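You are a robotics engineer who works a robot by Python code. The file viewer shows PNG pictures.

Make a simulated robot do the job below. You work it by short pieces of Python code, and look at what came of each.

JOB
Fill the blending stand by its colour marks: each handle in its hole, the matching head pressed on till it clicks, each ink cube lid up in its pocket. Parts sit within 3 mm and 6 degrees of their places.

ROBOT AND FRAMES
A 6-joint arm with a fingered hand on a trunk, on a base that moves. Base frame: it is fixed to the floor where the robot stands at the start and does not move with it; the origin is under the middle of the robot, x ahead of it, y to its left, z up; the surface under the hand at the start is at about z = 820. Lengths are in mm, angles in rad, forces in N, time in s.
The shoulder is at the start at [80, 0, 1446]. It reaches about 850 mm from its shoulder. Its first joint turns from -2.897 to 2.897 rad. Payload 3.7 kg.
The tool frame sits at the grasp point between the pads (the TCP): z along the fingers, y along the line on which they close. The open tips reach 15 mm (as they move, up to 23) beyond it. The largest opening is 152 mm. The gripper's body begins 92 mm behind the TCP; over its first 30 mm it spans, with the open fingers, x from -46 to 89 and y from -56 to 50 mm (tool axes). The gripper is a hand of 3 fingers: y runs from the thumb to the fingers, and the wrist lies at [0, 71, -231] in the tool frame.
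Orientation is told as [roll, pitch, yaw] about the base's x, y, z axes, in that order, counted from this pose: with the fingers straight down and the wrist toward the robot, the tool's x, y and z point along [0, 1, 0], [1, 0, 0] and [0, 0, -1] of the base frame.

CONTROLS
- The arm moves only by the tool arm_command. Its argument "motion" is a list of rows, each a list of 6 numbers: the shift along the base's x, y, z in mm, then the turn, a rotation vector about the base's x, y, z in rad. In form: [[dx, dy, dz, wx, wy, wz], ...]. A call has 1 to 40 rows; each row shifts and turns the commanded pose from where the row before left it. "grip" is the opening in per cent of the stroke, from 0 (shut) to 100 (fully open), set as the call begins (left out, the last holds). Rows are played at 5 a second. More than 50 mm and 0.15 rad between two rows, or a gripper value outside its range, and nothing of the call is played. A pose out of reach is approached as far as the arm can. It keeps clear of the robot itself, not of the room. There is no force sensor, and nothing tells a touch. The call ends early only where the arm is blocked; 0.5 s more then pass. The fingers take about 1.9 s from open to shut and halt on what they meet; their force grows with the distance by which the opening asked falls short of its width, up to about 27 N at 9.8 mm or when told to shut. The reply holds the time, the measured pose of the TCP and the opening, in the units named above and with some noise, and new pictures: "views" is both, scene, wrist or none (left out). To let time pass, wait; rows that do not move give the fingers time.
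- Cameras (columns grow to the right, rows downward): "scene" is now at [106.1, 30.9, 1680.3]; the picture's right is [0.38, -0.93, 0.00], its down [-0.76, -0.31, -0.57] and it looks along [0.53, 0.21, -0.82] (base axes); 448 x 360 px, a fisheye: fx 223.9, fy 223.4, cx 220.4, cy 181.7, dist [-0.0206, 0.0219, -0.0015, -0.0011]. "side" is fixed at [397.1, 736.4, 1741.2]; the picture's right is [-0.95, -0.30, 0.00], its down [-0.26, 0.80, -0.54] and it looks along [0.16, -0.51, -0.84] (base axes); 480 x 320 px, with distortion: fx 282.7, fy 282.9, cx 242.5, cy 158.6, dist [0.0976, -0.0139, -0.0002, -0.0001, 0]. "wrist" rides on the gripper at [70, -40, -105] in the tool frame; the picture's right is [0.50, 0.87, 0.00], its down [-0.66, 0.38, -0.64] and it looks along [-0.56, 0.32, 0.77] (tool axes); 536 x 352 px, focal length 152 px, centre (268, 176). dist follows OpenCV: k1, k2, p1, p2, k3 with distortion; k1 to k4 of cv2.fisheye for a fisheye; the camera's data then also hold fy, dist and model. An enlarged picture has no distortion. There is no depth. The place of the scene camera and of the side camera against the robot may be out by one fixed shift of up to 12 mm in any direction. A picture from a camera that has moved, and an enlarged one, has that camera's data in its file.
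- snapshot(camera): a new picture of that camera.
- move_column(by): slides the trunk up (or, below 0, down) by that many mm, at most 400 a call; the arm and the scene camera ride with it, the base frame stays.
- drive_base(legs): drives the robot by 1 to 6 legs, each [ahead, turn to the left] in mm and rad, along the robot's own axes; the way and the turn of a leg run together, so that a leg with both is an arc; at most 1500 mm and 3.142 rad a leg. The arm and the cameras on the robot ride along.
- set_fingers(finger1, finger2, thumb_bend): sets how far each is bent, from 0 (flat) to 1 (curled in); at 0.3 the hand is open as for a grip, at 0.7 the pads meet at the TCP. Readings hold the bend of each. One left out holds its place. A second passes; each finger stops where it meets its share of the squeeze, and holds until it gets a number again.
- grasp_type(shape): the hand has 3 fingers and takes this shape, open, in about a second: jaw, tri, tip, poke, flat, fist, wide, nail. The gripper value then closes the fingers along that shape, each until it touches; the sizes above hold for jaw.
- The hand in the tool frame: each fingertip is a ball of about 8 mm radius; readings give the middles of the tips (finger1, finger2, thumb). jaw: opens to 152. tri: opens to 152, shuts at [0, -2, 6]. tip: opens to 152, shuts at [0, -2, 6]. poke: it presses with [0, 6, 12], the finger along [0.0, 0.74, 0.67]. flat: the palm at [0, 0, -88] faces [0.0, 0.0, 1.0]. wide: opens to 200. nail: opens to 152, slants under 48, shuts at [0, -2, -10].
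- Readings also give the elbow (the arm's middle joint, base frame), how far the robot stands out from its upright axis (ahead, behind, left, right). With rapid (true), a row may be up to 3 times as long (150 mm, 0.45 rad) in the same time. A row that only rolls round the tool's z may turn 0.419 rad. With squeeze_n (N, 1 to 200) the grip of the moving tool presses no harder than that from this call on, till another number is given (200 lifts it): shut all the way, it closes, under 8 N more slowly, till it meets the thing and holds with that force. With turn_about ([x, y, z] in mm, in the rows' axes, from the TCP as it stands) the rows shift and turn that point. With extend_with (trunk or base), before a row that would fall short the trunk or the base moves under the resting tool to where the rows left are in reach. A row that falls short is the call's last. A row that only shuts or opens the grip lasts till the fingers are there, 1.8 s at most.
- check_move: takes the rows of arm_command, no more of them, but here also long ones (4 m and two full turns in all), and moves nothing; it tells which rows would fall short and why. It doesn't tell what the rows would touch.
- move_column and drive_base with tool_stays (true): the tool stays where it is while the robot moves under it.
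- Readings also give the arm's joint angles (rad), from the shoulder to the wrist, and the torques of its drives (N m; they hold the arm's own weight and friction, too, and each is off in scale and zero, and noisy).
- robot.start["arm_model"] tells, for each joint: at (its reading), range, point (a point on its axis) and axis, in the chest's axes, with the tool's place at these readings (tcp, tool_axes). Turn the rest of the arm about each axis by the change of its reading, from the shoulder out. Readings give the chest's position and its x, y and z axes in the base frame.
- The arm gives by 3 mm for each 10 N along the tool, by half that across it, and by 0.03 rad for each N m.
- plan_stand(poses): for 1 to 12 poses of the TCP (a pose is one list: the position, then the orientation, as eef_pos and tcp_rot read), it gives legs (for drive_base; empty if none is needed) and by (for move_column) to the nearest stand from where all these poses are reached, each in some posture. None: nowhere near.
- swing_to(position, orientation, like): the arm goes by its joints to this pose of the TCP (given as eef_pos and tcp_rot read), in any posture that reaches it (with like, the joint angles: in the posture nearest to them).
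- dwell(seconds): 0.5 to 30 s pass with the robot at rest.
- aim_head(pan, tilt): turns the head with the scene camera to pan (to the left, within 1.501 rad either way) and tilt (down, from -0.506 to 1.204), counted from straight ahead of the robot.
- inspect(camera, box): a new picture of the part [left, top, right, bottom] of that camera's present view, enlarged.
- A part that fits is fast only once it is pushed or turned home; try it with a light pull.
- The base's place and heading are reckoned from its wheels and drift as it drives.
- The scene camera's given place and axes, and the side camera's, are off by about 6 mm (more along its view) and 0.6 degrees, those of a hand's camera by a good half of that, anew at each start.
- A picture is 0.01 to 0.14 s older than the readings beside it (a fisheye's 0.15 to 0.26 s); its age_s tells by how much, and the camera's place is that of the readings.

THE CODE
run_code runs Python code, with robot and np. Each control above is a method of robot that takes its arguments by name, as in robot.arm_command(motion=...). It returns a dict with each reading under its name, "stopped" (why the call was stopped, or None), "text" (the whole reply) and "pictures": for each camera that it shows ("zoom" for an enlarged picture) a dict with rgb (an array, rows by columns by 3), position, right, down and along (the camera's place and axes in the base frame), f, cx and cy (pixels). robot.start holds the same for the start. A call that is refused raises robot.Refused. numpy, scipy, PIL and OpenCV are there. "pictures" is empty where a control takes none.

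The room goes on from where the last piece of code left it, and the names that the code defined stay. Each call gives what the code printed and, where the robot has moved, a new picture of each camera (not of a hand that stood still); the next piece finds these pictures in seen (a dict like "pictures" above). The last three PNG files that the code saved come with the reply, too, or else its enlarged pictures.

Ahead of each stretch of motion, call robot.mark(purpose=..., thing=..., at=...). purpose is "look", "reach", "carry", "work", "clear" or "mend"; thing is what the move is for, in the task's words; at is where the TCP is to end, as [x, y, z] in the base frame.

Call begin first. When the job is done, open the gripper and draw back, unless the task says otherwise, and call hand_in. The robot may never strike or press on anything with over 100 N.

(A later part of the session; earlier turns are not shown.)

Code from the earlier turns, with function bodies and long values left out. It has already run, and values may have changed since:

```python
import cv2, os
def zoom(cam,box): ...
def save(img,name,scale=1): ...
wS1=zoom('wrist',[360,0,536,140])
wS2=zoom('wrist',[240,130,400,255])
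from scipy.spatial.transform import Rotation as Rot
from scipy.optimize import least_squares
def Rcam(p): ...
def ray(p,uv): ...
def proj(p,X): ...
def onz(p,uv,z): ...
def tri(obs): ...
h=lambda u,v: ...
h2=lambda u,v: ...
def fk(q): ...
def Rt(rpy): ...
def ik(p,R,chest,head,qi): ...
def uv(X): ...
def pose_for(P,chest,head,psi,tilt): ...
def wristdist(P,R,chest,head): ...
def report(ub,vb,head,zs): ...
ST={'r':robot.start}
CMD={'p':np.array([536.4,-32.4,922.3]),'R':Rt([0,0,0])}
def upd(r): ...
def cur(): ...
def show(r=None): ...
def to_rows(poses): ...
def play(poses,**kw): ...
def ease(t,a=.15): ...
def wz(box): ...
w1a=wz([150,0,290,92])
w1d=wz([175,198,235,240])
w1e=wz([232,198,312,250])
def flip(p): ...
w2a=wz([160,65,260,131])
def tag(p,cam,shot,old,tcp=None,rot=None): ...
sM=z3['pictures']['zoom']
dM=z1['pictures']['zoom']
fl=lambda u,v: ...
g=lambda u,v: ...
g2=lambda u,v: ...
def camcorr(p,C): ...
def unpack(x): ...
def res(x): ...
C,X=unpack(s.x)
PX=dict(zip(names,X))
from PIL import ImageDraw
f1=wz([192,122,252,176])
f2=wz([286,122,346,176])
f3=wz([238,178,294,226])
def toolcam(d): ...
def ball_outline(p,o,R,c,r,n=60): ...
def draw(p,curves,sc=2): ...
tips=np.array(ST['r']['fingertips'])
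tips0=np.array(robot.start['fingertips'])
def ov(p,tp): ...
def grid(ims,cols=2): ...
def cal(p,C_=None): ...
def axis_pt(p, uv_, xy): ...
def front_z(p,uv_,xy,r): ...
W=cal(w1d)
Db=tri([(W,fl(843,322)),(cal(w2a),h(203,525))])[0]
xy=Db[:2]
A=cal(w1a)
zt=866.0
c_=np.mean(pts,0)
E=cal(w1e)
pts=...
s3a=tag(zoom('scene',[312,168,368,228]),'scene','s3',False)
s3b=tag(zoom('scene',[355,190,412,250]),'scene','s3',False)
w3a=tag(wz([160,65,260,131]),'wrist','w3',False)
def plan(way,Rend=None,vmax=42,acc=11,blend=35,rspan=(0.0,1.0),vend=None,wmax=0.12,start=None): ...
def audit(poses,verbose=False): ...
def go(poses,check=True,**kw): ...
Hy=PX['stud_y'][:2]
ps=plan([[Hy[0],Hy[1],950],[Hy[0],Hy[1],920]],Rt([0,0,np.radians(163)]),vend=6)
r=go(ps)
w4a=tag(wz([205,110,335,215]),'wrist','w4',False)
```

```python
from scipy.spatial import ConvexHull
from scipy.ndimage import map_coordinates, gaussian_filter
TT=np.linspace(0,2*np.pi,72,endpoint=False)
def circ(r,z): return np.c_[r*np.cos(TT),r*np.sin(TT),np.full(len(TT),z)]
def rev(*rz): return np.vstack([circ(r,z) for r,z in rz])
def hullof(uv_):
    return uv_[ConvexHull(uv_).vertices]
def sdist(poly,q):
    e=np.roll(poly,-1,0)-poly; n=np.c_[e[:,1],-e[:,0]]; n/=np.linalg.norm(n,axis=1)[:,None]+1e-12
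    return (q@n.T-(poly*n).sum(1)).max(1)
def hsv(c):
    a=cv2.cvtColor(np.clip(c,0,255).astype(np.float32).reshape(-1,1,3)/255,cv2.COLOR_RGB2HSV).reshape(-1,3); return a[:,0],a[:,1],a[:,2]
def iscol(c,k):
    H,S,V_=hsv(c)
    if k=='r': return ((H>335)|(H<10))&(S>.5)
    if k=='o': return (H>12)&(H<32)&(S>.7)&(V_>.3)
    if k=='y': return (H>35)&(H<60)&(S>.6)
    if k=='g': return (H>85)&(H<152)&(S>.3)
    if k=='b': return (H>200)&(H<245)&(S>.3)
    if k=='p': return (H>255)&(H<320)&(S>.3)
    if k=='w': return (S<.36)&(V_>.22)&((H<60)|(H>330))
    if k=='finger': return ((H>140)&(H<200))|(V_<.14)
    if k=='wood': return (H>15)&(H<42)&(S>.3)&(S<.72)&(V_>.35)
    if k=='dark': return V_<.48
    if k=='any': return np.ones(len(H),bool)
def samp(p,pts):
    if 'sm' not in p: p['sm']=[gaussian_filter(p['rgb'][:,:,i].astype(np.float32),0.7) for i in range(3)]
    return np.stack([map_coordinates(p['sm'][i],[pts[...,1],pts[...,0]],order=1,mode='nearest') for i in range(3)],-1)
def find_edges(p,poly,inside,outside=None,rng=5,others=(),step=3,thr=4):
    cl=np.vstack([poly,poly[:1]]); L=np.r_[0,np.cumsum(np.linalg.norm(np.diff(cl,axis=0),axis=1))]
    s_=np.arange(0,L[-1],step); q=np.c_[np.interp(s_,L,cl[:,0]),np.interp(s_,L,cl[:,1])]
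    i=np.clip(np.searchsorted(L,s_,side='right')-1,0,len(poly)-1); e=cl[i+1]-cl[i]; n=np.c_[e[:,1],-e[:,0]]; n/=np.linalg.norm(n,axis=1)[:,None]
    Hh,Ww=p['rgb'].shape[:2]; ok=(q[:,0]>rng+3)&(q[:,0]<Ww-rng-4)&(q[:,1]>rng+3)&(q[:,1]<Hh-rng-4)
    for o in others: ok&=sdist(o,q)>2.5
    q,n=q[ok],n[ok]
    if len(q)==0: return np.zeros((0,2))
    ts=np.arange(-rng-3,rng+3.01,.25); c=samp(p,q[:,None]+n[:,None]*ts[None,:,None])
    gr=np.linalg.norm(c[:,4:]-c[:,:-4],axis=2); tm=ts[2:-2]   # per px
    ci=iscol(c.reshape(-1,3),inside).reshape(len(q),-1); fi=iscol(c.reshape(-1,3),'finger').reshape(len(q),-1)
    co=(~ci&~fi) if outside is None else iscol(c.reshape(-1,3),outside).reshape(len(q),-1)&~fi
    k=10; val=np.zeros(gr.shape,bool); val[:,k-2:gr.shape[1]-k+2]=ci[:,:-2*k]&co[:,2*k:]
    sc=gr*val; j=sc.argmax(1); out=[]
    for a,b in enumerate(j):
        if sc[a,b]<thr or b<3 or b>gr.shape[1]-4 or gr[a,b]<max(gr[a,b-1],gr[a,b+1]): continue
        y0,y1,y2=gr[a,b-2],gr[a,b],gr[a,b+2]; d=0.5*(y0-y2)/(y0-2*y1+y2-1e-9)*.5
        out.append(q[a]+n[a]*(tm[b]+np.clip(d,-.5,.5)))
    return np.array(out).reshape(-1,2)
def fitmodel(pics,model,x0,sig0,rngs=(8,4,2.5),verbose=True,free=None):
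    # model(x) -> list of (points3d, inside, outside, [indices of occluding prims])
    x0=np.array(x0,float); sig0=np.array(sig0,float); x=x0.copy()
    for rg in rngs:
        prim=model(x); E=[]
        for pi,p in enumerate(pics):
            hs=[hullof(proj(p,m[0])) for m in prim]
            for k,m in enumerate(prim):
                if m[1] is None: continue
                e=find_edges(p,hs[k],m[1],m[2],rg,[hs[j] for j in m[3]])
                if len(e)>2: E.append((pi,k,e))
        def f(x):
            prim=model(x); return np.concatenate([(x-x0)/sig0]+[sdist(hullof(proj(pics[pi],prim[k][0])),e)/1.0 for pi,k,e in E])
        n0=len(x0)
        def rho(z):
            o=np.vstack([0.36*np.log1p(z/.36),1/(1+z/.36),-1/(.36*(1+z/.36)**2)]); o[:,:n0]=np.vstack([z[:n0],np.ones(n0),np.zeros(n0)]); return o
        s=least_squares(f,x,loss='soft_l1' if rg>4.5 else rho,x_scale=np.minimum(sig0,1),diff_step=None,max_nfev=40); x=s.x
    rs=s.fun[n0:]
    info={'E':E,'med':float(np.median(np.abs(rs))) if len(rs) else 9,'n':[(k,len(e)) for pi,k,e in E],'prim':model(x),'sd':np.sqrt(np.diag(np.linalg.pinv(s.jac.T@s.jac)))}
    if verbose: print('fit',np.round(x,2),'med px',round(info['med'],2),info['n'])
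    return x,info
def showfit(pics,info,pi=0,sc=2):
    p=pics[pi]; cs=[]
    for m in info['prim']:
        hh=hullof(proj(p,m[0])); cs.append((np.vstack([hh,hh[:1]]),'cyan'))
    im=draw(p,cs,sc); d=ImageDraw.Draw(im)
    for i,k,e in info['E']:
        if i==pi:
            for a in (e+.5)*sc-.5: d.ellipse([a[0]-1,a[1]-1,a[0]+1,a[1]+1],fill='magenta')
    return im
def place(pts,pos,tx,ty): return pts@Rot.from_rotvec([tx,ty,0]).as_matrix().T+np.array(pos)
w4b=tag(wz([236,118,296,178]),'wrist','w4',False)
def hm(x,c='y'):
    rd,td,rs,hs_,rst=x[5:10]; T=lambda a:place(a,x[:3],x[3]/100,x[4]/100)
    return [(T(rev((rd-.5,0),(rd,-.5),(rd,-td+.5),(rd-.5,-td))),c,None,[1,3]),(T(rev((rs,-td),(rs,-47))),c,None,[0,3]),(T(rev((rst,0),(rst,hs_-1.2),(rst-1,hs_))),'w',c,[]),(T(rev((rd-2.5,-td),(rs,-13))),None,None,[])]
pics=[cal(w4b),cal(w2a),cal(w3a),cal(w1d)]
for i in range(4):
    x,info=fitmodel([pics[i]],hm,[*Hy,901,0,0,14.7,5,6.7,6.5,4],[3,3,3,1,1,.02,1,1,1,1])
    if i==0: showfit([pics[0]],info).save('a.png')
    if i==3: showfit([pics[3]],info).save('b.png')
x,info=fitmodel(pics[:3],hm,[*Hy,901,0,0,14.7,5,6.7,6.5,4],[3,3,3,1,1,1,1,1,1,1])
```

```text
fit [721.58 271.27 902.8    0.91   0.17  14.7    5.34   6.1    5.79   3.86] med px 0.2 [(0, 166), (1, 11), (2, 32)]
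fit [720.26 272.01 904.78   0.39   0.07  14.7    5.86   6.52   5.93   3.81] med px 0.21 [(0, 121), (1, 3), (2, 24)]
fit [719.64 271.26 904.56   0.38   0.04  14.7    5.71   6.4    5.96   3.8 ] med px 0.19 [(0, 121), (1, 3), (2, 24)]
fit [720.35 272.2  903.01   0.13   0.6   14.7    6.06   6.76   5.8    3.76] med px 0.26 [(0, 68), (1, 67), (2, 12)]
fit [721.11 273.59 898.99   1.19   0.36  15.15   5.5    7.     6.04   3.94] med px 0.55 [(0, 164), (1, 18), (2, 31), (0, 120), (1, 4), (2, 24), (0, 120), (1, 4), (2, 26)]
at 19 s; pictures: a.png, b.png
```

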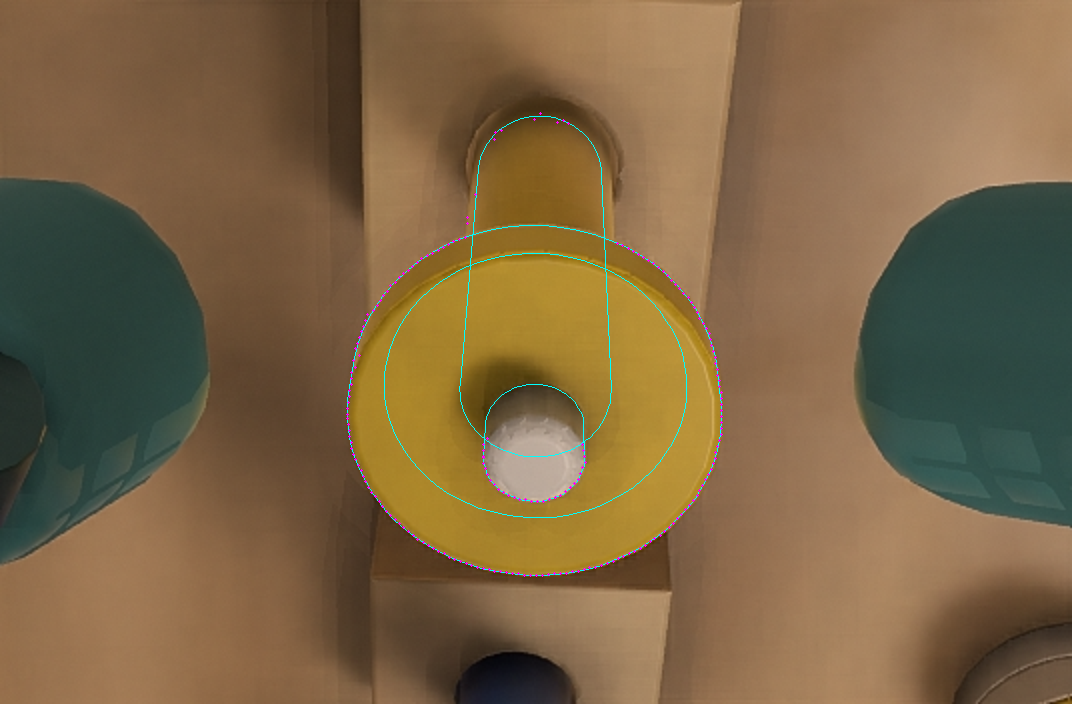

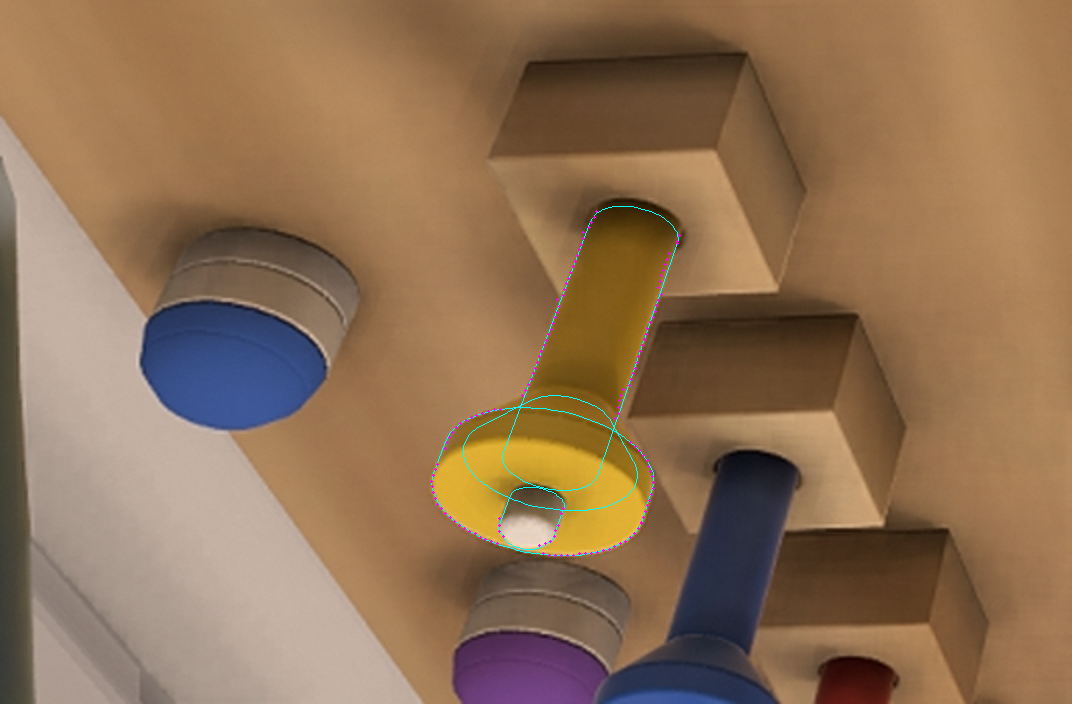

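```python
def handle_model(c,L=47,rs=6.9,head=False):
    def m(x):
        T=lambda a:place(a,x[:3],x[3]/100,x[4]/100)
        return [(T(rev((14.5,0),(15,-.5),(15,-5.5),(14.5,-6))),c,None,[1,3]),(T(rev((rs,-6),(rs,-L))),c,None,[0,3]),(T(rev((3.9,0),(3.9,4.8),(2.9,6))),'w',c,[]),(T(rev((13,-6),(rs,-15))),None,None,[])]
    return m
x,info=fitmodel([cal(w4b)],handle_model('y'),[*Hy,900.5,0,0],[3,3,3,.5,.5])
P,R=cur(); off=CMD['p']-P
tgt=np.array([x[0],x[1],x[2]-3+5.8])+off*[1,1,0.5]; print(tgt)
ps=plan([tgt],acc=6,vend=4); r=go(ps); show()
robot.mark(purpose='reach',thing='yellow handle',at=tgt.round().tolist())
r=play([(CMD['p'],CMD['R'])],grip=0,squeeze_n=20); show()
w5=tag(wz([222,122,312,212]),'wrist','w5',False); d5=tag(zoom('side',[170,135,220,185]),'side','side',False)
save(w5,'a.png',2); save(d5,'b.png',2)
```

```text
fit [721.2  273.1  899.97   0.47   0.1 ] med px 0.27 [(0, 164), (1, 15), (2, 32)]
[721.78 272.79 903.17]
rows 4 ik err 0.0 elbow min 1.33 q6 min -1.64 q7 -2.76 elbow z 997
t 20.5 stopped None pos [722.9 273.2 901.9] rot [-0.005, 0.001, 2.845] gap 51.5 
 tips [[29.2, 17.3, 5.5], [-29.7, 17.4, 5.7], [0.1, -34.1, 6.2]] 
 q [-0.03, 0.916, 0.0, 1.328, -0.314, -1.607, -2.751] elbow [434.5, 245.5, 997.0] chest [68.0, 170.4, 1175.7] 
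 tq [0.65, 16.69, -1.52, 5.6, -0.39, 0.45, 0.12] | cmd-meas [-1.12 -0.41  1.27] [-4.  2. -0.]
t 22.3 stopped None pos [720.6 272.6 905.6] rot [-0.007, 0.006, 2.844] gap 24.3 
 tips [[14.9, 8.5, 4.5], [-11.2, 7.3, 3.9], [0.4, -15.6, 3.6]] 
 q [-0.03, 0.92, 0.0, 1.332, -0.314, -1.611, -2.751] elbow [433.0, 247.6, 998.6] chest [67.4, 171.1, 1176.8] 
 tq [0.8, 14.21, -1.38, 3.22, -0.33, 0.0, -0.03] | cmd-meas [ 1.18  0.19 -2.43] [-5.  8.  1.]
at 22 s; pictures: scene, wrist, side, a.png, b.png
```

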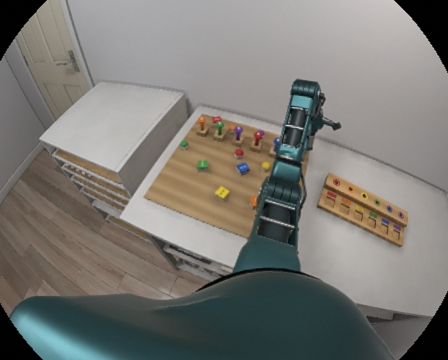

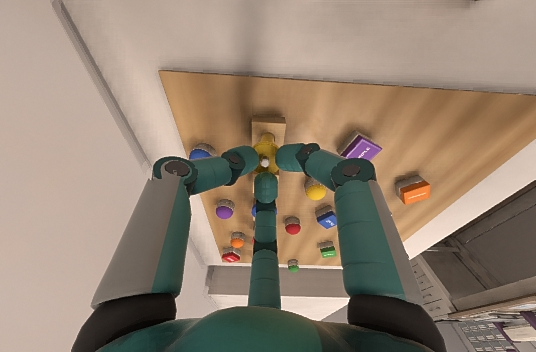

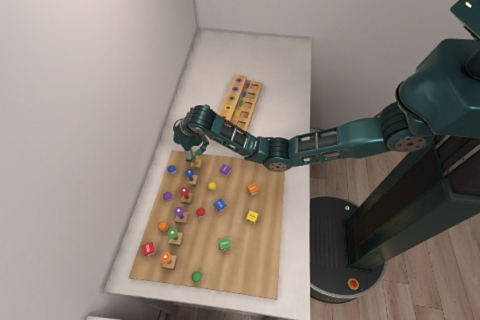

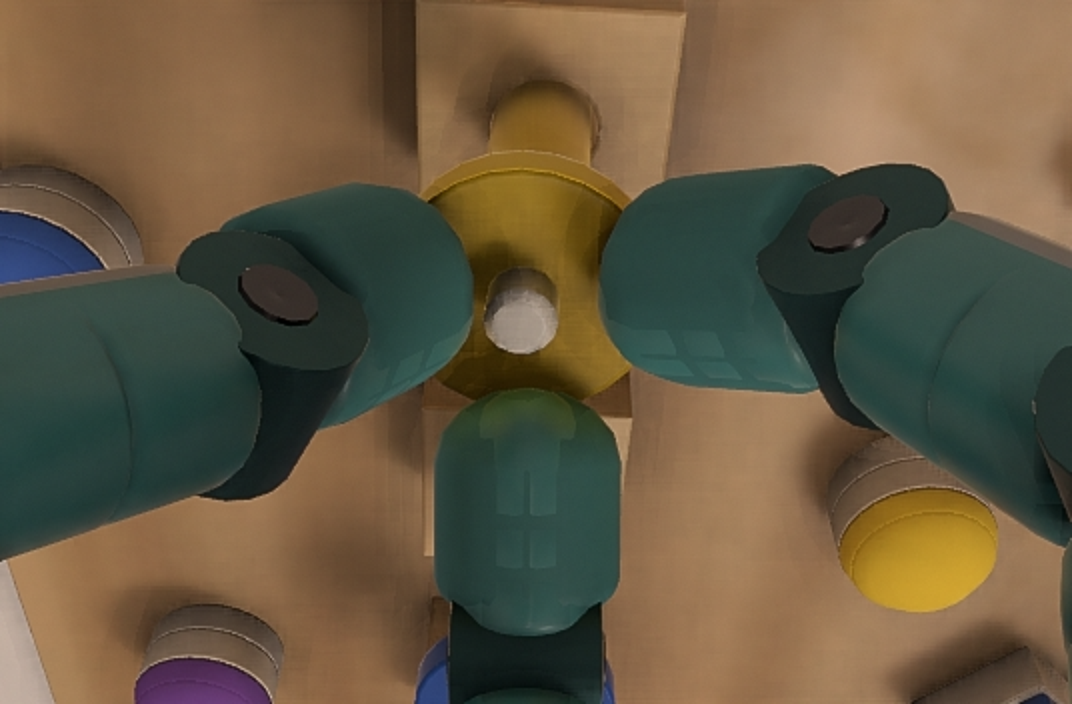

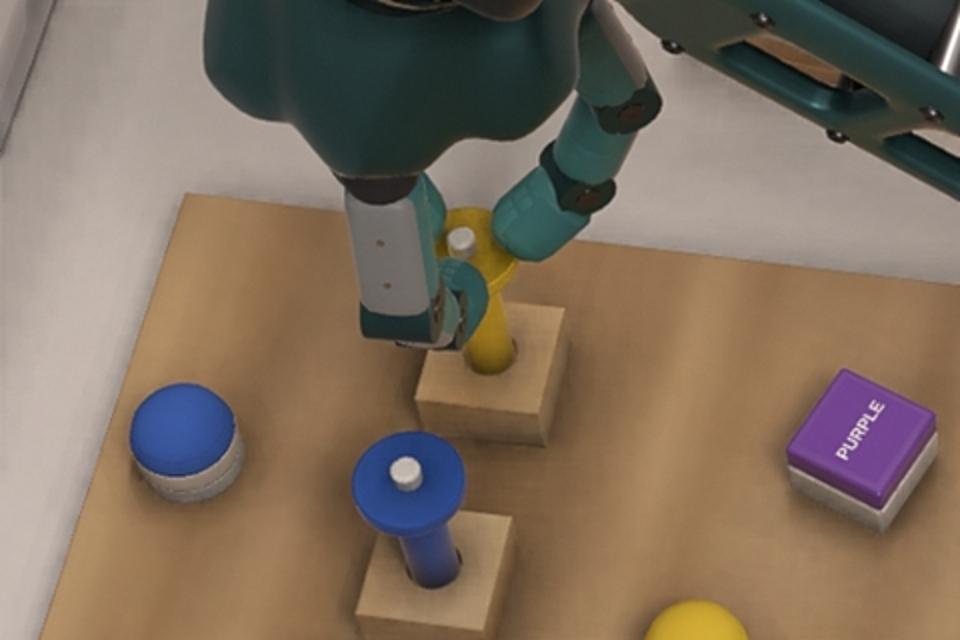

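```python
print(ST['r']['bend'])
tips5=np.array(ST['r']['fingertips'])
def ov2(p,tp,dzs=(0,6.5),rad=8):
    cs=[]
    for dz,col in zip(dzs,('yellow','red','cyan')):
        o,R=toolcam(C['wrist']); o=o+[0,0,dz]
        for c in tp: cs.append((ball_outline(p,o,R,c,rad),col))
    return draw(p,cs,1)
G=grid([ov2(f1,tips),ov2(f2,tips),ov2(f3,tips),ov2(wS1,tips0),ov2(wS2,tips0),ov2(w5,tips5)]); G.save('a.png')
P,R=cur(); Dd=cal(d5); cs=[]
for dz,col in ((0,'yellow'),(6.5,'red')):
    for c in tips5: cs.append((ball_outline(Dd,Dd['position'],Rcam(Dd),P+R@c+[0,0,dz],8),col))
draw(Dd,cs,2).save('b.png')
x,info=fitmodel([cal(w5)],handle_model('y'),[721.2,273.1,900,0,0],[3,3,3,3,3]); showfit([cal(w5)],info).save('c.png')
```

```text
[0.66, 0.69, 0.64]
fit [723.7  270.9  899.3    7.08   5.33] med px 0.21 [(0, 40), (1, 15), (2, 23)]
at 22 s; pictures: a.png, b.png, c.png
```

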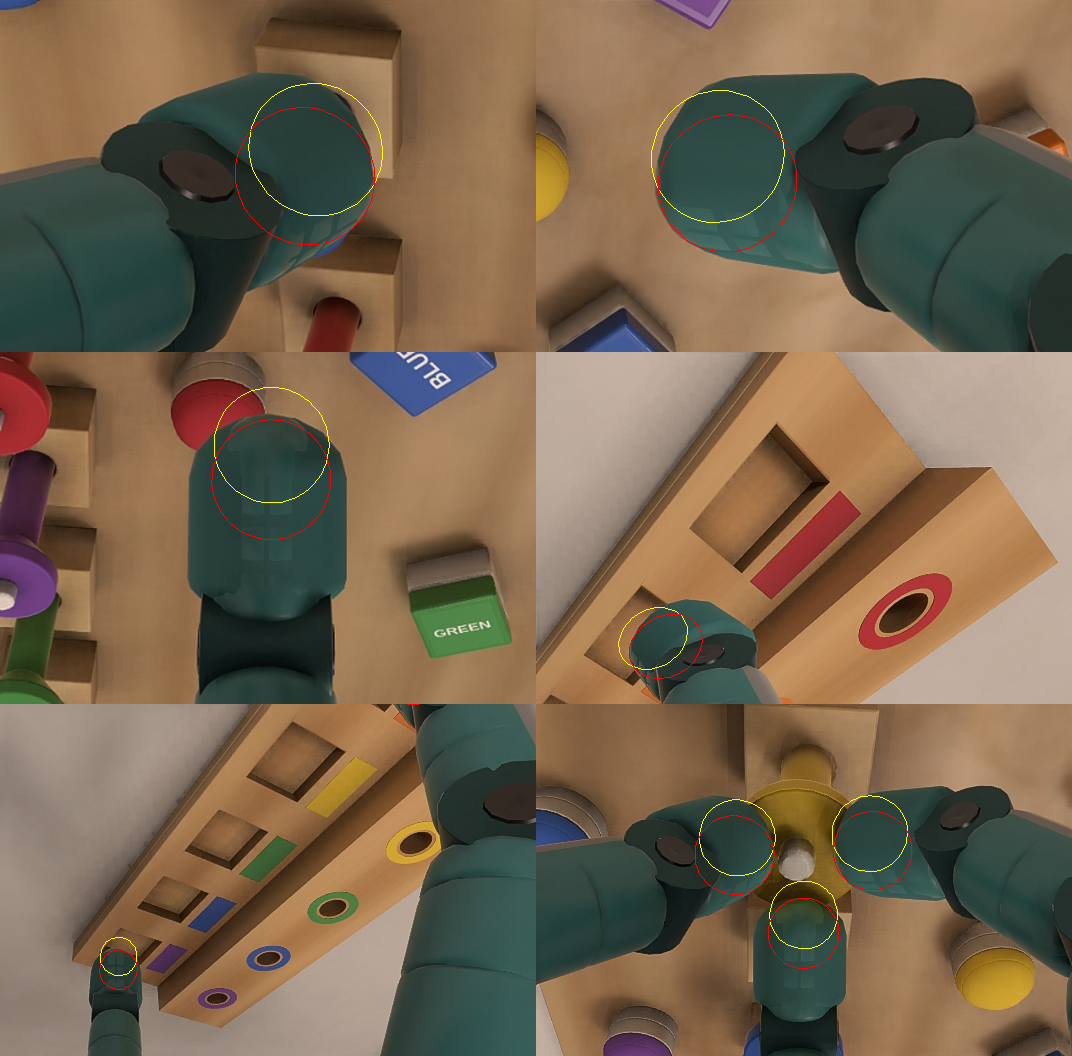

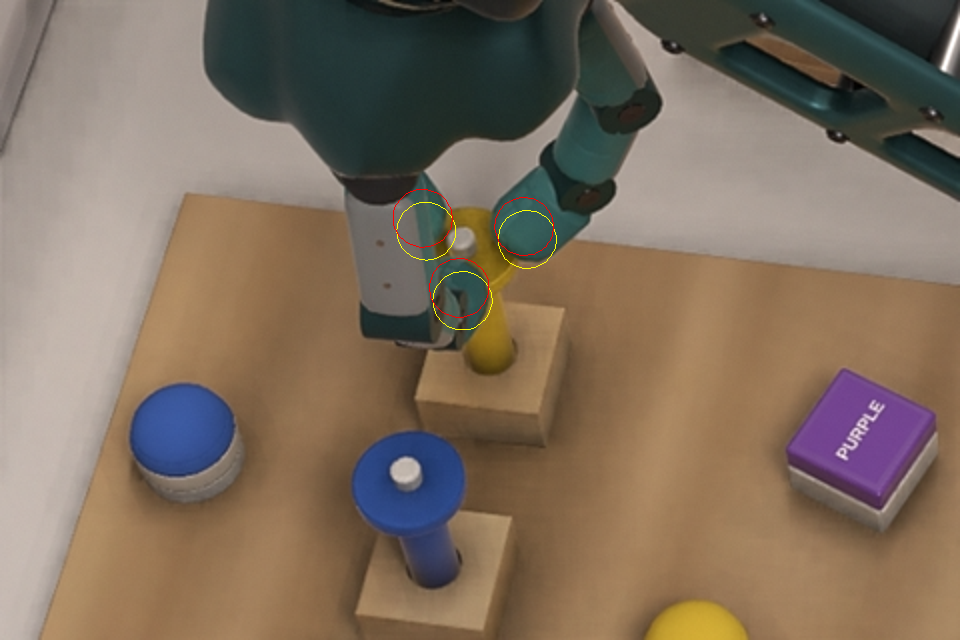

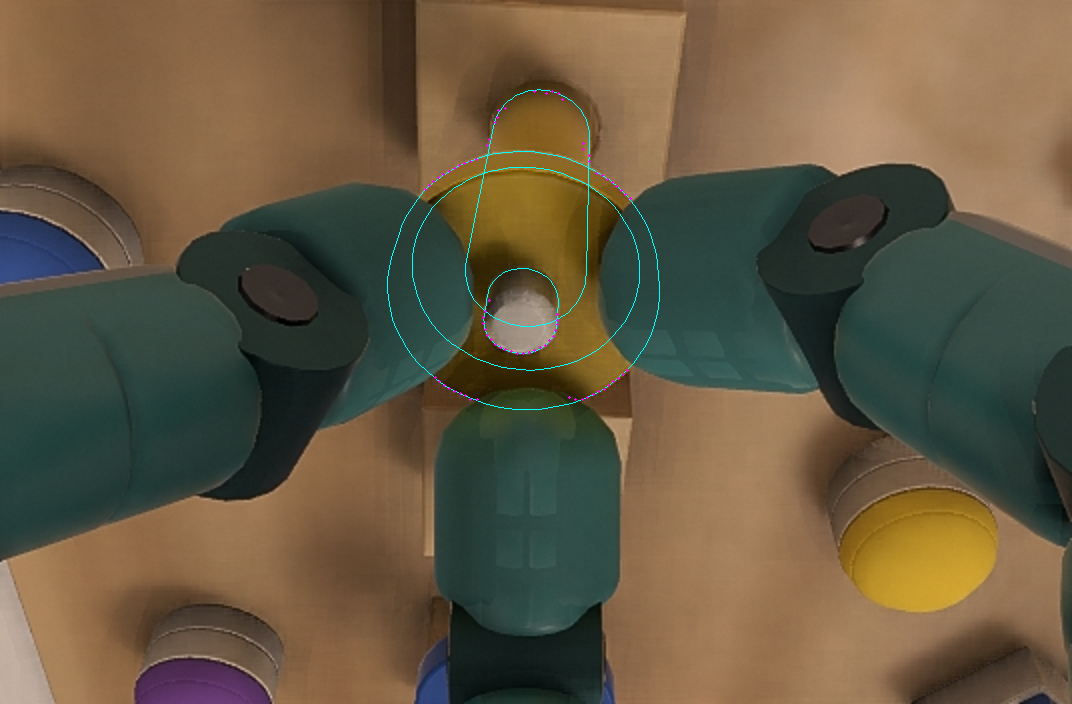

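```python
ZFIX=5.5
def cal(p,C_=None):
    o,R=camcorr(p,C_ or C)
    o=o+(p['Rt'][:,2]*ZFIX if p['cam']=='wrist' else np.array([0,0,-ZFIX]))
    q=dict(p); q['position']=o; q['right'],q['down'],q['along']=R[:,0],R[:,1],R[:,2]; return q
robot.mark(purpose='mend',thing='yellow handle',at=[721,273,895])
r=play([(CMD['p'],CMD['R'])],grip=31); show()
w6=tag(wz([222,122,312,212]),'wrist','w6',False)
x,info=fitmodel([cal(w6)],handle_model('y'),[721.2,273.1,894.5,0,0],[3,3,3,3,3]); showfit([cal(w6)],info).save('a.png')
```

```text
t 23.4 stopped None pos [722.2 273.1 902.5] rot [-0.005, 0.0, 2.846] gap 47.2 
 tips [[27.9, 15.9, 7.5], [-27.8, 15.4, 6.3], [-0.3, -32.5, 6.9]] 
 q [-0.03, 0.916, 0.0, 1.328, -0.314, -1.607, -2.751] elbow [433.1, 245.1, 997.6] chest [68.3, 170.8, 1175.6] 
 tq [0.67, 16.8, -1.38, 5.99, -0.37, 0.37, 0.06] | cmd-meas [-0.42 -0.31  0.67] [-5.  1. -1.]
fit [721.92 274.64 895.06   1.74   0.21] med px 0.34 [(0, 117), (1, 29), (2, 23)]
at 23 s; pictures: scene, wrist, side, a.png
```

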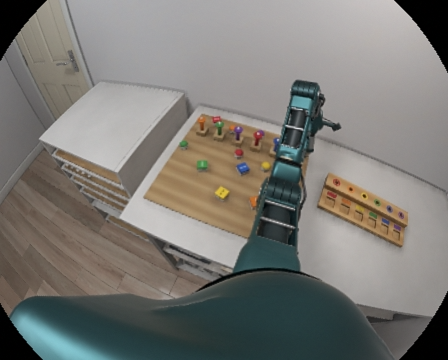

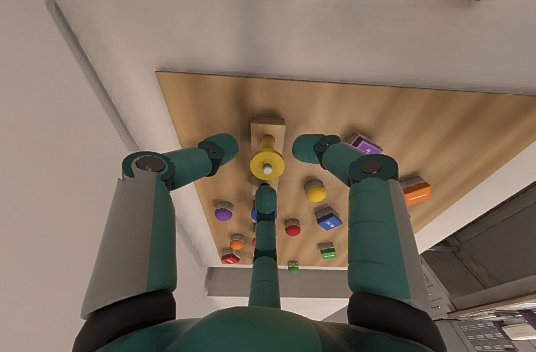

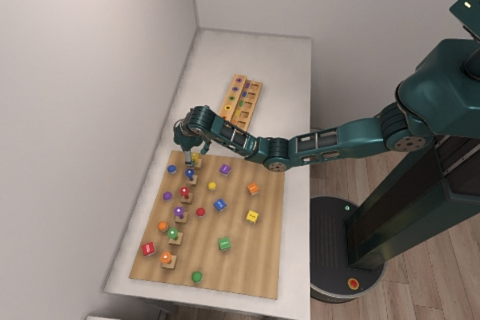

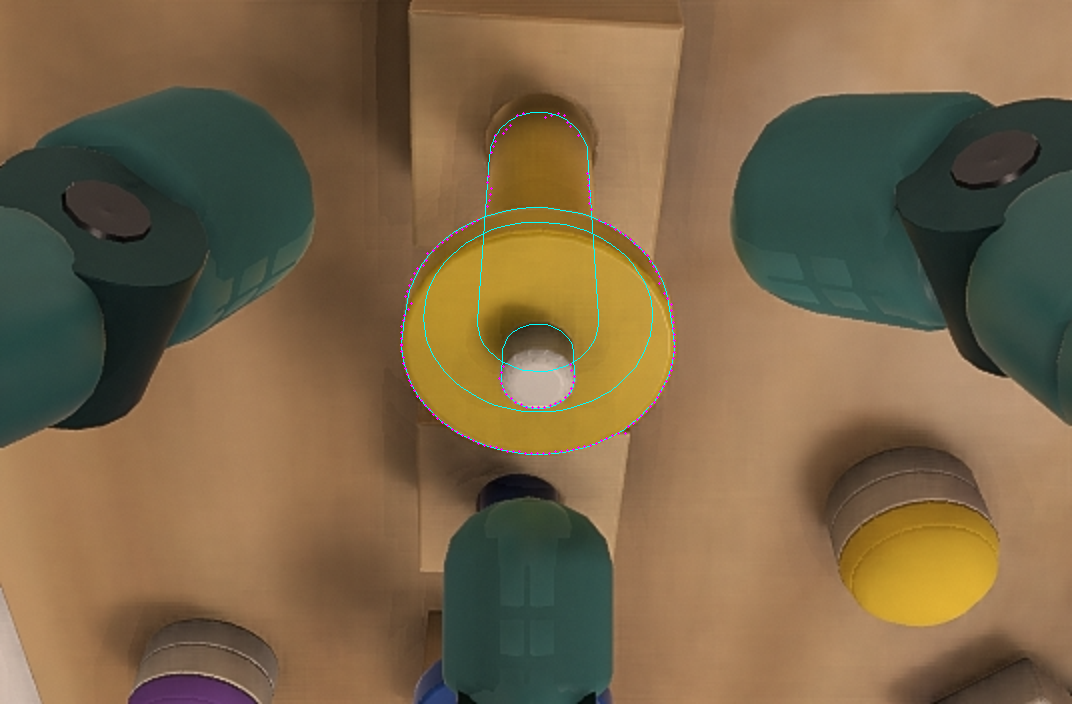

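```python
P,R=cur()
tgt=CMD['p']+np.array([721.6,273.8,895.4])-P
r=play(plan([tgt],acc=5,vend=4)); show()
r=play([(CMD['p'],CMD['R'])],grip=0,squeeze_n=20); show()
w7=tag(wz([222,122,312,212]),'wrist','w7',False); d7=tag(zoom('side',[170,135,220,185]),'side','side',False)
x,info=fitmodel([cal(w7)],handle_model('y'),[721.2,273.6,894.5,0,0],[3,3,3,3,3]); showfit([cal(w7)],info).save('a.png'); save(d7,'b.png',2)
```

```text
t 24.2 stopped None pos [722.1 274.2 896. ] rot [-0.005, 0.002, 2.846] gap 46.2 
 tips [[28.6, 16.1, 6.3], [-27.8, 15.4, 6.3], [0.3, -32.1, 6.4]] 
 q [-0.033, 0.904, 0.0, 1.326, -0.314, -1.595, -2.745] elbow [433.3, 245.0, 991.6] chest [68.5, 170.8, 1175.7] 
 tq [0.7, 16.8, -1.52, 5.37, -0.33, 0.44, 0.13] | cmd-meas [-0.92 -0.71  0.07] [-4.  3. -1.]
t 25.7 stopped None pos [721.8 273.8 895.7] rot [-0.005, 0.0, 2.846] gap 22.9 
 tips [[9.8, 5.9, 2.1], [-10.6, 6.0, 1.9], [0.1, -12.0, 2.9]] 
 q [-0.031, 0.904, 0.0, 1.328, -0.314, -1.595, -2.745] elbow [433.3, 245.0, 991.6] chest [68.5, 170.8, 1175.7] 
 tq [0.83, 16.47, -1.36, 6.02, -0.38, 0.31, -0.01] | cmd-meas [-0.62 -0.31  0.37] [-5.  1. -1.]
fit [720.54 279.03 895.77   1.41   2.08] med px 0.36 [(0, 9), (1, 15)]
at 26 s; pictures: scene, wrist, side, a.png, b.png
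```

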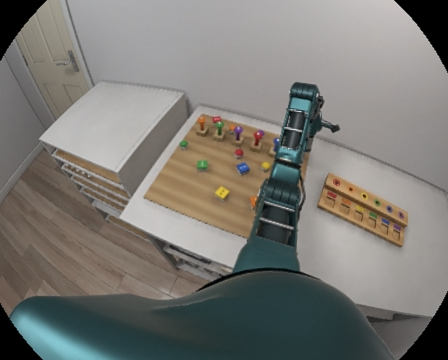

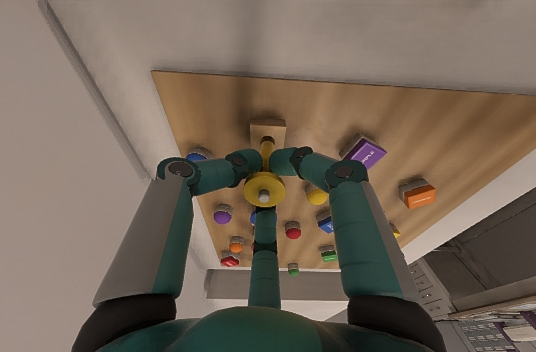

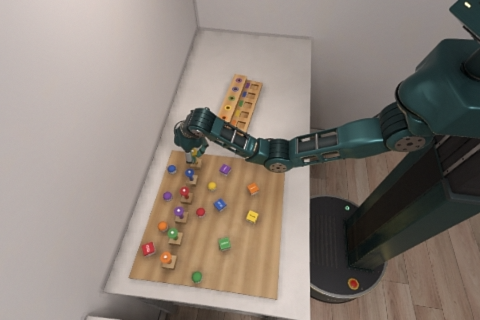

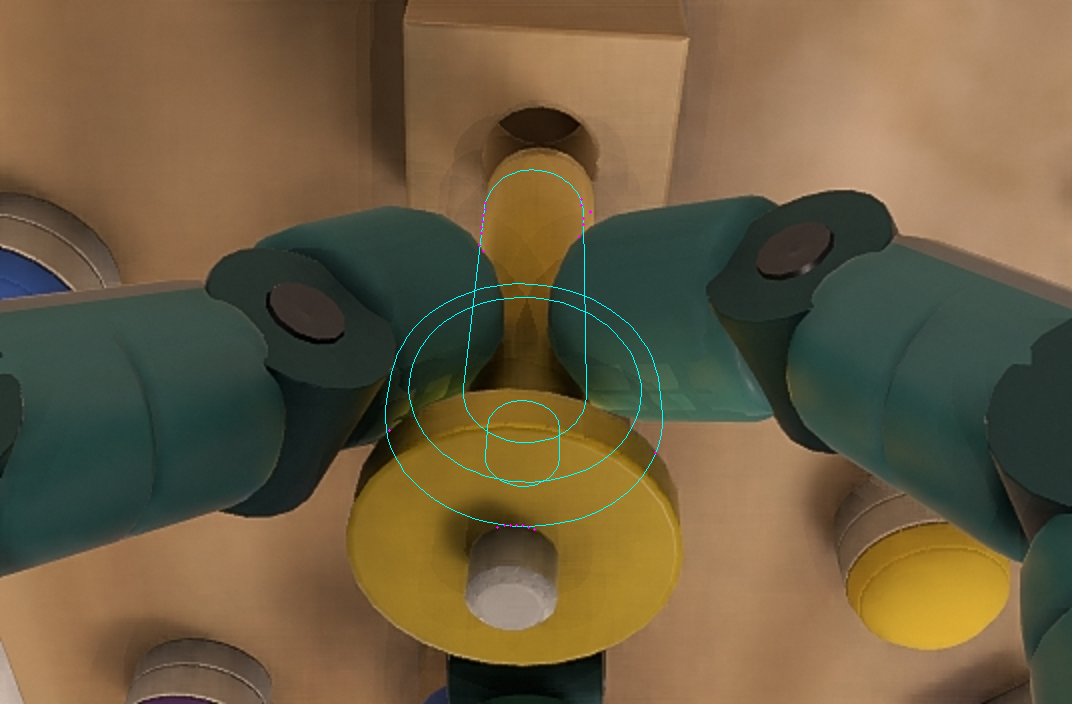

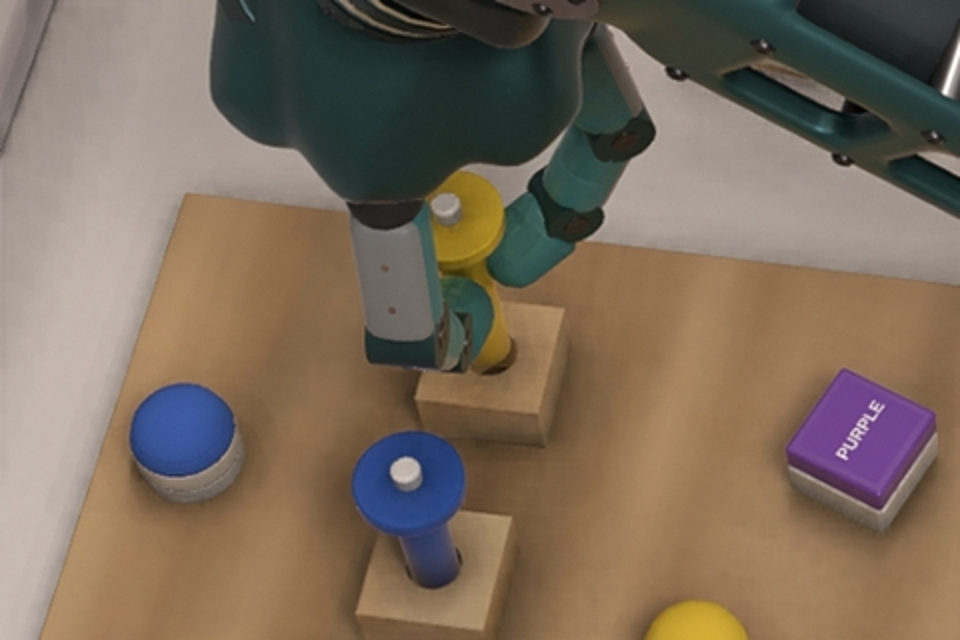

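```python
def hm2(x,c='y'):
    L,rs,rb=x[5:8]; T=lambda a:place(a,x[:3],x[3]/100,x[4]/100)
    return [(T(rev((14.5,0),(15,-.5),(15,-5.5),(14.5,-6))),c,None,[1,3]),(T(rev((rs,-15),(rb,-L))),c,None,[0,3]),(T(rev((3.9,0),(3.9,4.8),(2.9,6))),'w',c,[]),(T(rev((13,-6),(rs,-15))),None,None,[])]
w7b=tag(wz([246,130,290,174]),'wrist','w7',False)
x,info=fitmodel([cal(w7)],hm2,[721.2,273.6,914,0,0,66,6.7,6.7],[3,3,5,3,3,3,.3,.3],rngs=(20,8,4,2.5)); showfit([cal(w7)],info).save('a.png'); save(w7b,'b.png',2)
```

```text
fit [722.31 273.7  920.33   2.02   2.74  67.54   6.62   6.44] med px 0.33 [(0, 113), (1, 24), (2, 27)]
at 26 s; pictures: a.png, b.png
```

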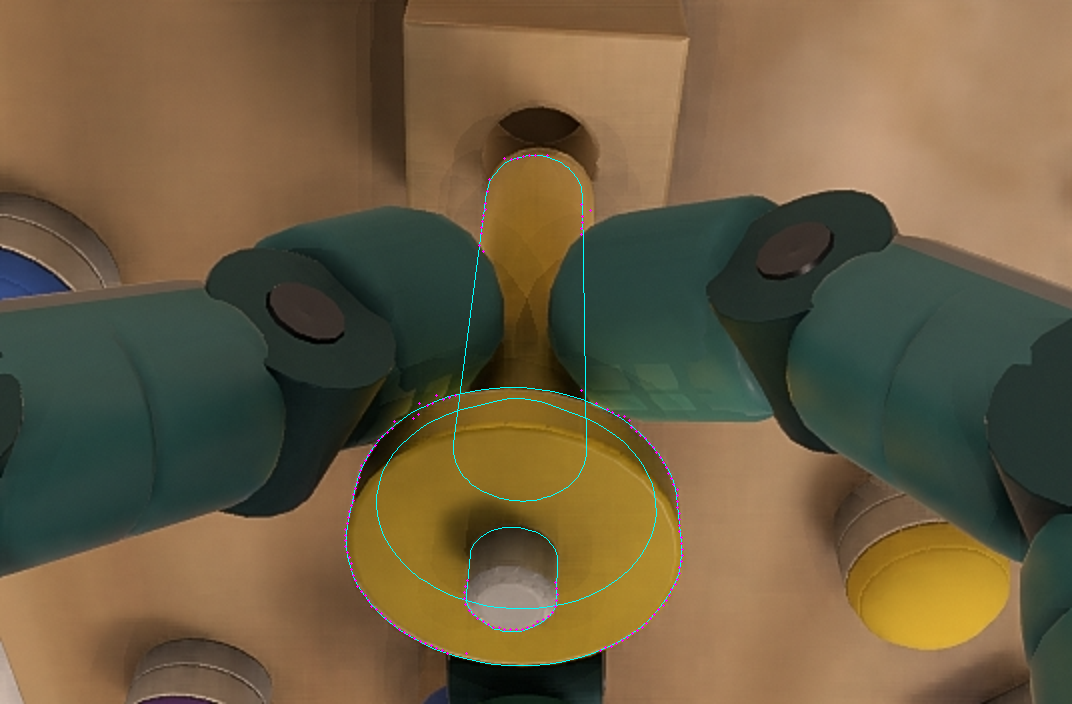

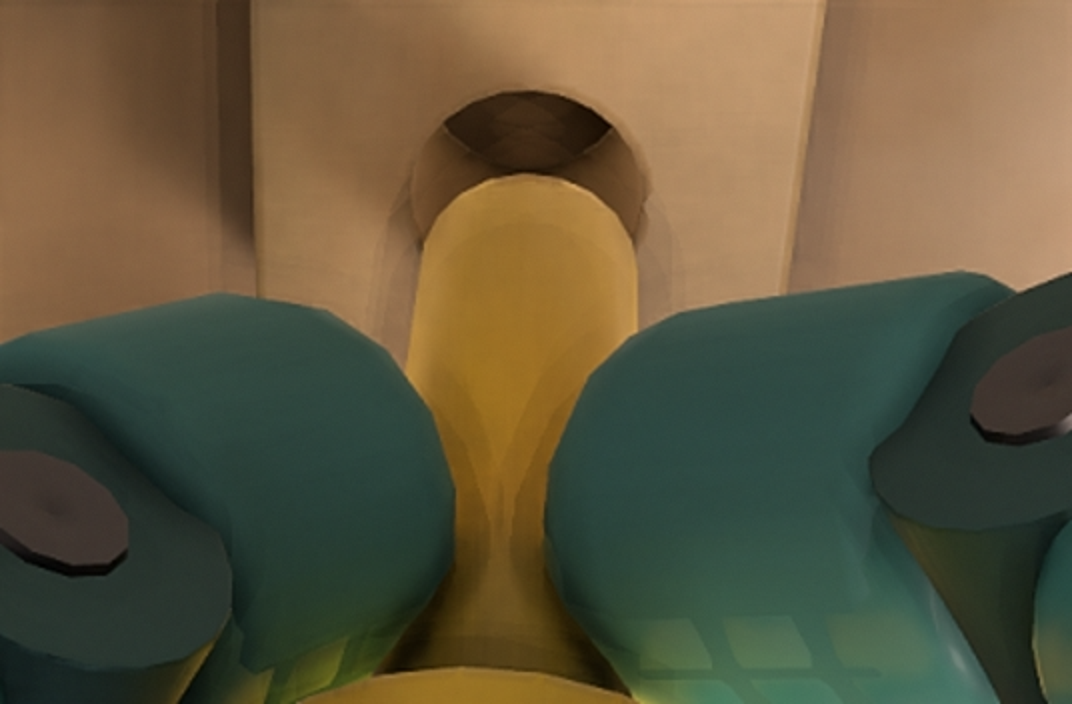

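```python
row=w7b['rgb'][140,190:335:6].astype(float); H_,S_,V_=hsv(row); print(np.c_[row,H_,S_*100,V_*100].round().astype(int).tolist())
col=w7b['rgb'][70:100:2,262].astype(float); H_,S_,V_=hsv(col); print(np.c_[col,H_,S_*100,V_*100].round().astype(int).tolist())
Wc=cal(w7b)
zb=848.7
pts=np.array([onz(Wc,h(*p_),zb) for p_ in [(412,195),(420,160),(445,122),(485,97),(527,90),(575,100),(612,125),(640,165),(648,200),(420,240),(637,238)]])
s=least_squares(lambda x:np.linalg.norm(pts[:,:2]-x[:2],axis=1)-x[2],[721,273,7]); print('block hole',s.x,s.fun.round(2)); bh=s.x
for p_ in [(445,127),(480,157),(575,157),(612,127)]:
    o,d=ray(Wc,h(*p_)); a=d[:2]@d[:2]; b=2*(o[:2]-bh[:2])@d[:2]; c=((o[:2]-bh[:2])**2).sum()-bh[2]**2; t=(-b+np.sqrt(b*b-4*a*c))/(2*a); print('floor z',(o+d*t)[2])
A=cal(w1a); zt=860.5
pts=np.array([onz(A,h(*p_),zt) for p_ in [(262,352),(360,388),(298,307),(326,430)]]); c_=pts.mean(0)
for p_ in [(328,352),(333,385),(350,404),(333,330)]:
    o,d=ray(A,h(*p_)); a=d[:2]@d[:2]; b=2*(o[:2]-c_[:2])@d[:2]; c=((o[:2]-c_[:2])**2).sum()-7.4**2; t=(-b+np.sqrt(max(0,b*b-4*a*c)))/(2*a); print('stand floor z',(o+d*t)[2])
d7b=zoom('side',[183,150,207,174]); save(d7b,'a.png',2); save(A['rgb'][110:250,100:210],'b.png',6)
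```

```text
[[161, 124, 83, 32, 48, 63], [149, 113, 79, 29, 47, 58], [143, 108, 75, 29, 48, 56], [139, 104, 64, 32, 54, 55], [172, 129, 64, 36, 63, 67], [165, 122, 57, 36, 65, 65], [158, 115, 46, 37, 71, 62], [151, 110, 41, 38, 73, 59], [151, 110, 41, 38, 73, 59], [153, 112, 43, 38, 72, 60], [151, 109, 41, 37, 73, 59], [151, 109, 41, 37, 73, 59], [153, 110, 43, 37, 72, 60], [154, 112, 45, 37, 71, 60], [154, 111, 44, 37, 71, 60], [157, 114, 50, 36, 68, 62], [162, 118, 51, 36, 69, 64], [165, 122, 53, 37, 68, 65], [171, 126, 57, 36, 67, 67], [177, 131, 63, 36, 64, 69], [181, 137, 75, 35, 59, 71], [187, 142, 76, 36, 59, 73], [146, 114, 84, 29, 42, 57], [148, 116, 84, 30, 43, 58], [156, 122, 89, 30, 43, 61]]
[[63, 40, 20, 28, 68, 25], [62, 40, 20, 29, 68, 24], [62, 40, 20, 29, 68, 24], [62, 39, 21, 26, 66, 24], [60, 37, 19, 26, 68, 24], [57, 36, 17, 28, 70, 22], [52, 34, 17, 29, 67, 20], [41, 25, 9, 30, 78, 16], [76, 50, 23, 31, 70, 30], [147, 106, 59, 32, 60, 58], [152, 109, 50, 35, 67, 60], [163, 120, 57, 36, 65, 64], [165, 122, 58, 36, 65, 65], [163, 121, 56, 36, 66, 64], [163, 120, 54, 36, 67, 64]]
block hole [720.51 271.45   7.72] [-0.06 -0.09  0.02  0.09  0.06 -0.03 -0.12 -0.03  0.12  0.05 -0.03]
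floor z 828.4020978887736
floor z 828.8258465151637
floor z 828.5586158011885
floor z 828.123427590609
stand floor z 833.4162702390006
stand floor z 834.2269978414703
stand floor z 831.7543254434995
stand floor z 833.7740346560516
at 26 s; pictures: a.png, b.png
```

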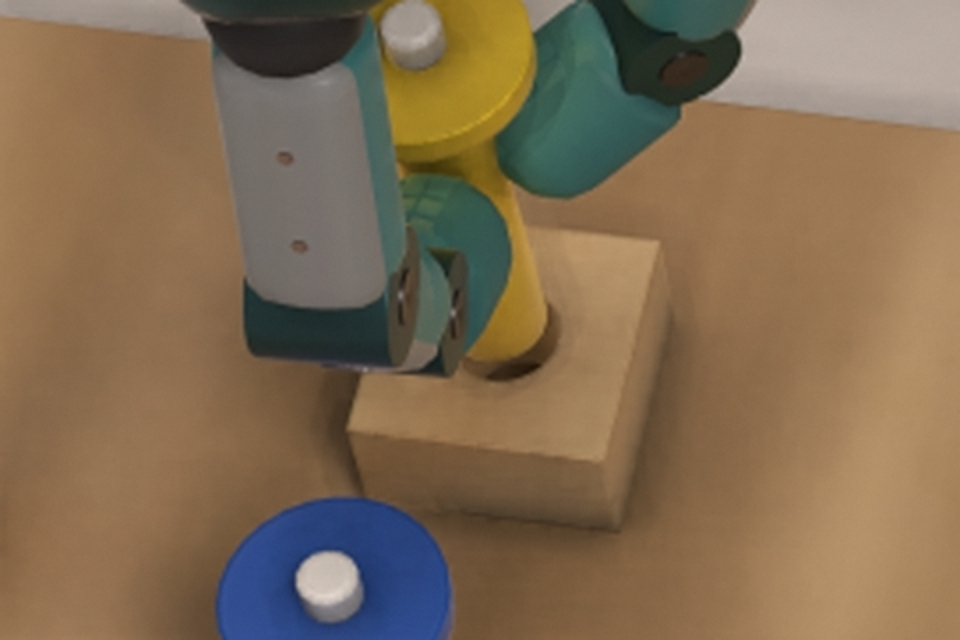

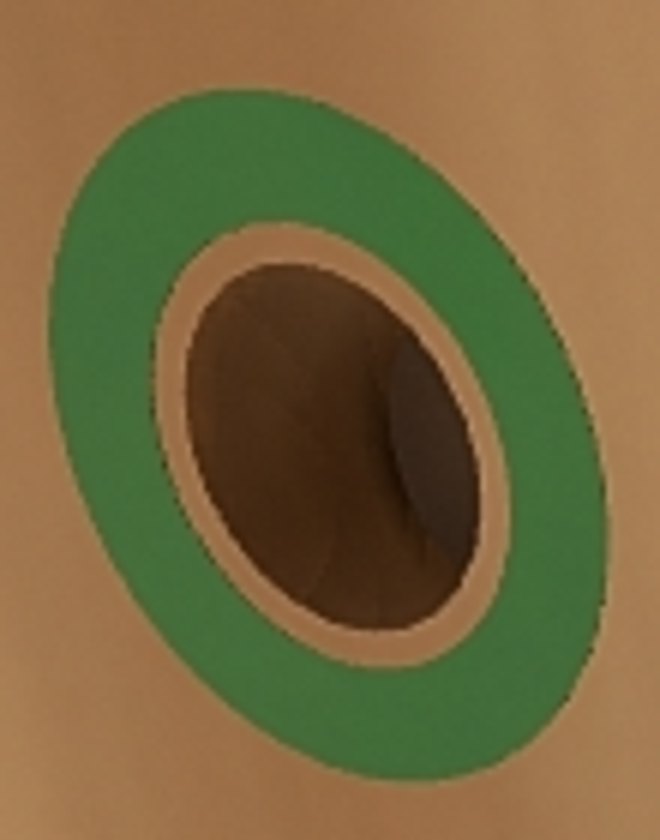

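```python
_iscol=iscol
def iscol(c,k):
    if k=='y':
        H,S,V_=hsv(c); return (H>33.5)&(H<62)&(S>.53)
    return _iscol(c,k)
x,info=fitmodel([cal(w7),cal(w7b)],hm2,[722.3,273.7,920.3,2,2,66,6.9,6.9],[3,3,5,3,3,.3,.3,.3],rngs=(8,4,2.5)); showfit([cal(w7),cal(w7b)],info,1).save('a.png')
print('end',place(np.array([[0,0,-x[5]]]),x[:3],x[3]/100,x[4]/100))
def ring_model(c,ro=14.0,ri=9.0,rh=7.5):
    def m(x):
        a=list(x[3:])+[ro,ri,rh][len(x)-3:]
        return [(circ(a[0],0)+x[:3],c,None,[]),(circ(a[1],0)+x[:3],'wood',c,[]),(circ(a[2],0)+x[:3],'dark','wood',[])]
    return m
for c,p in (('r',wS1),('g',w1a),('g',wS2),('b',wS2),('p',wS2),('r',s3a),('o',s3a),('y',s3a),('g',s3b),('b',s3b),('p',s3b)):
    X0=PX['hole_'+c]-[0,0,ZFIX]; X0[2]=860.5
    print(c,p['shot'],end=' '); x,info=fitmodel([cal(p)],ring_model(c),[*X0,14,9,7.5],[3,3,.01,1,1,1],rngs=(6,3,2))
showfit([cal(s3b)],info).save('b.png')
```

```text
fit [722.38 273.56 920.59  -0.01   3.56  66.22   6.83   6.98] med px 0.26 [(0, 108), (1, 36), (2, 28), (0, 7), (1, 79)]
end [[720.02 273.55 854.42]]
r w0 fit [690.05 104.68 860.5   14.11   8.89   7.38] med px 0.15 [(0, 87), (1, 55), (2, 39)]
g w1 fit [697.53 -62.48 860.5   13.91   8.91   7.37] med px 0.11 [(0, 110), (1, 70), (2, 58)]
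g w0 fit [697.6  -62.83 860.5   14.07   8.94   7.5 ] med px 0.14 [(0, 45), (1, 19)]
b w0 fit [ 700.17 -118.6   860.5    14.      9.05    7.5 ] med px 0.13 [(0, 38), (1, 10)]
p w0 fit [ 702.56 -174.26  860.5    14.13    9.     13.8 ] med px 0.22 [(0, 33), (2, 32)]
r s3 fit [686.62 103.83 860.5   13.89   8.85   7.26] med px 0.08 [(0, 52), (1, 31), (2, 7)]
o s3 fit [688.93  48.5  860.5   13.96   8.8    7.26] med px 0.1 [(0, 54), (1, 29), (2, 28)]
y s3 fit [691.68  -6.91 860.5   13.71   8.9    7.2 ] med px 0.15 [(0, 55), (1, 21), (2, 15)]
g s3 fit [693.77 -61.77 860.5   13.88   8.92   7.5 ] med px 0.09 [(0, 40), (1, 15)]
b s3 fit [ 696.15 -116.98  860.5    13.85    8.9     7.5 ] med px 0.09 [(0, 42), (1, 13)]
p s3 fit [ 698.49 -172.16  860.5    13.88    8.84    7.5 ] med px 0.1 [(0, 44), (1, 17)]
at 26 s; pictures: a.png, b.png
```

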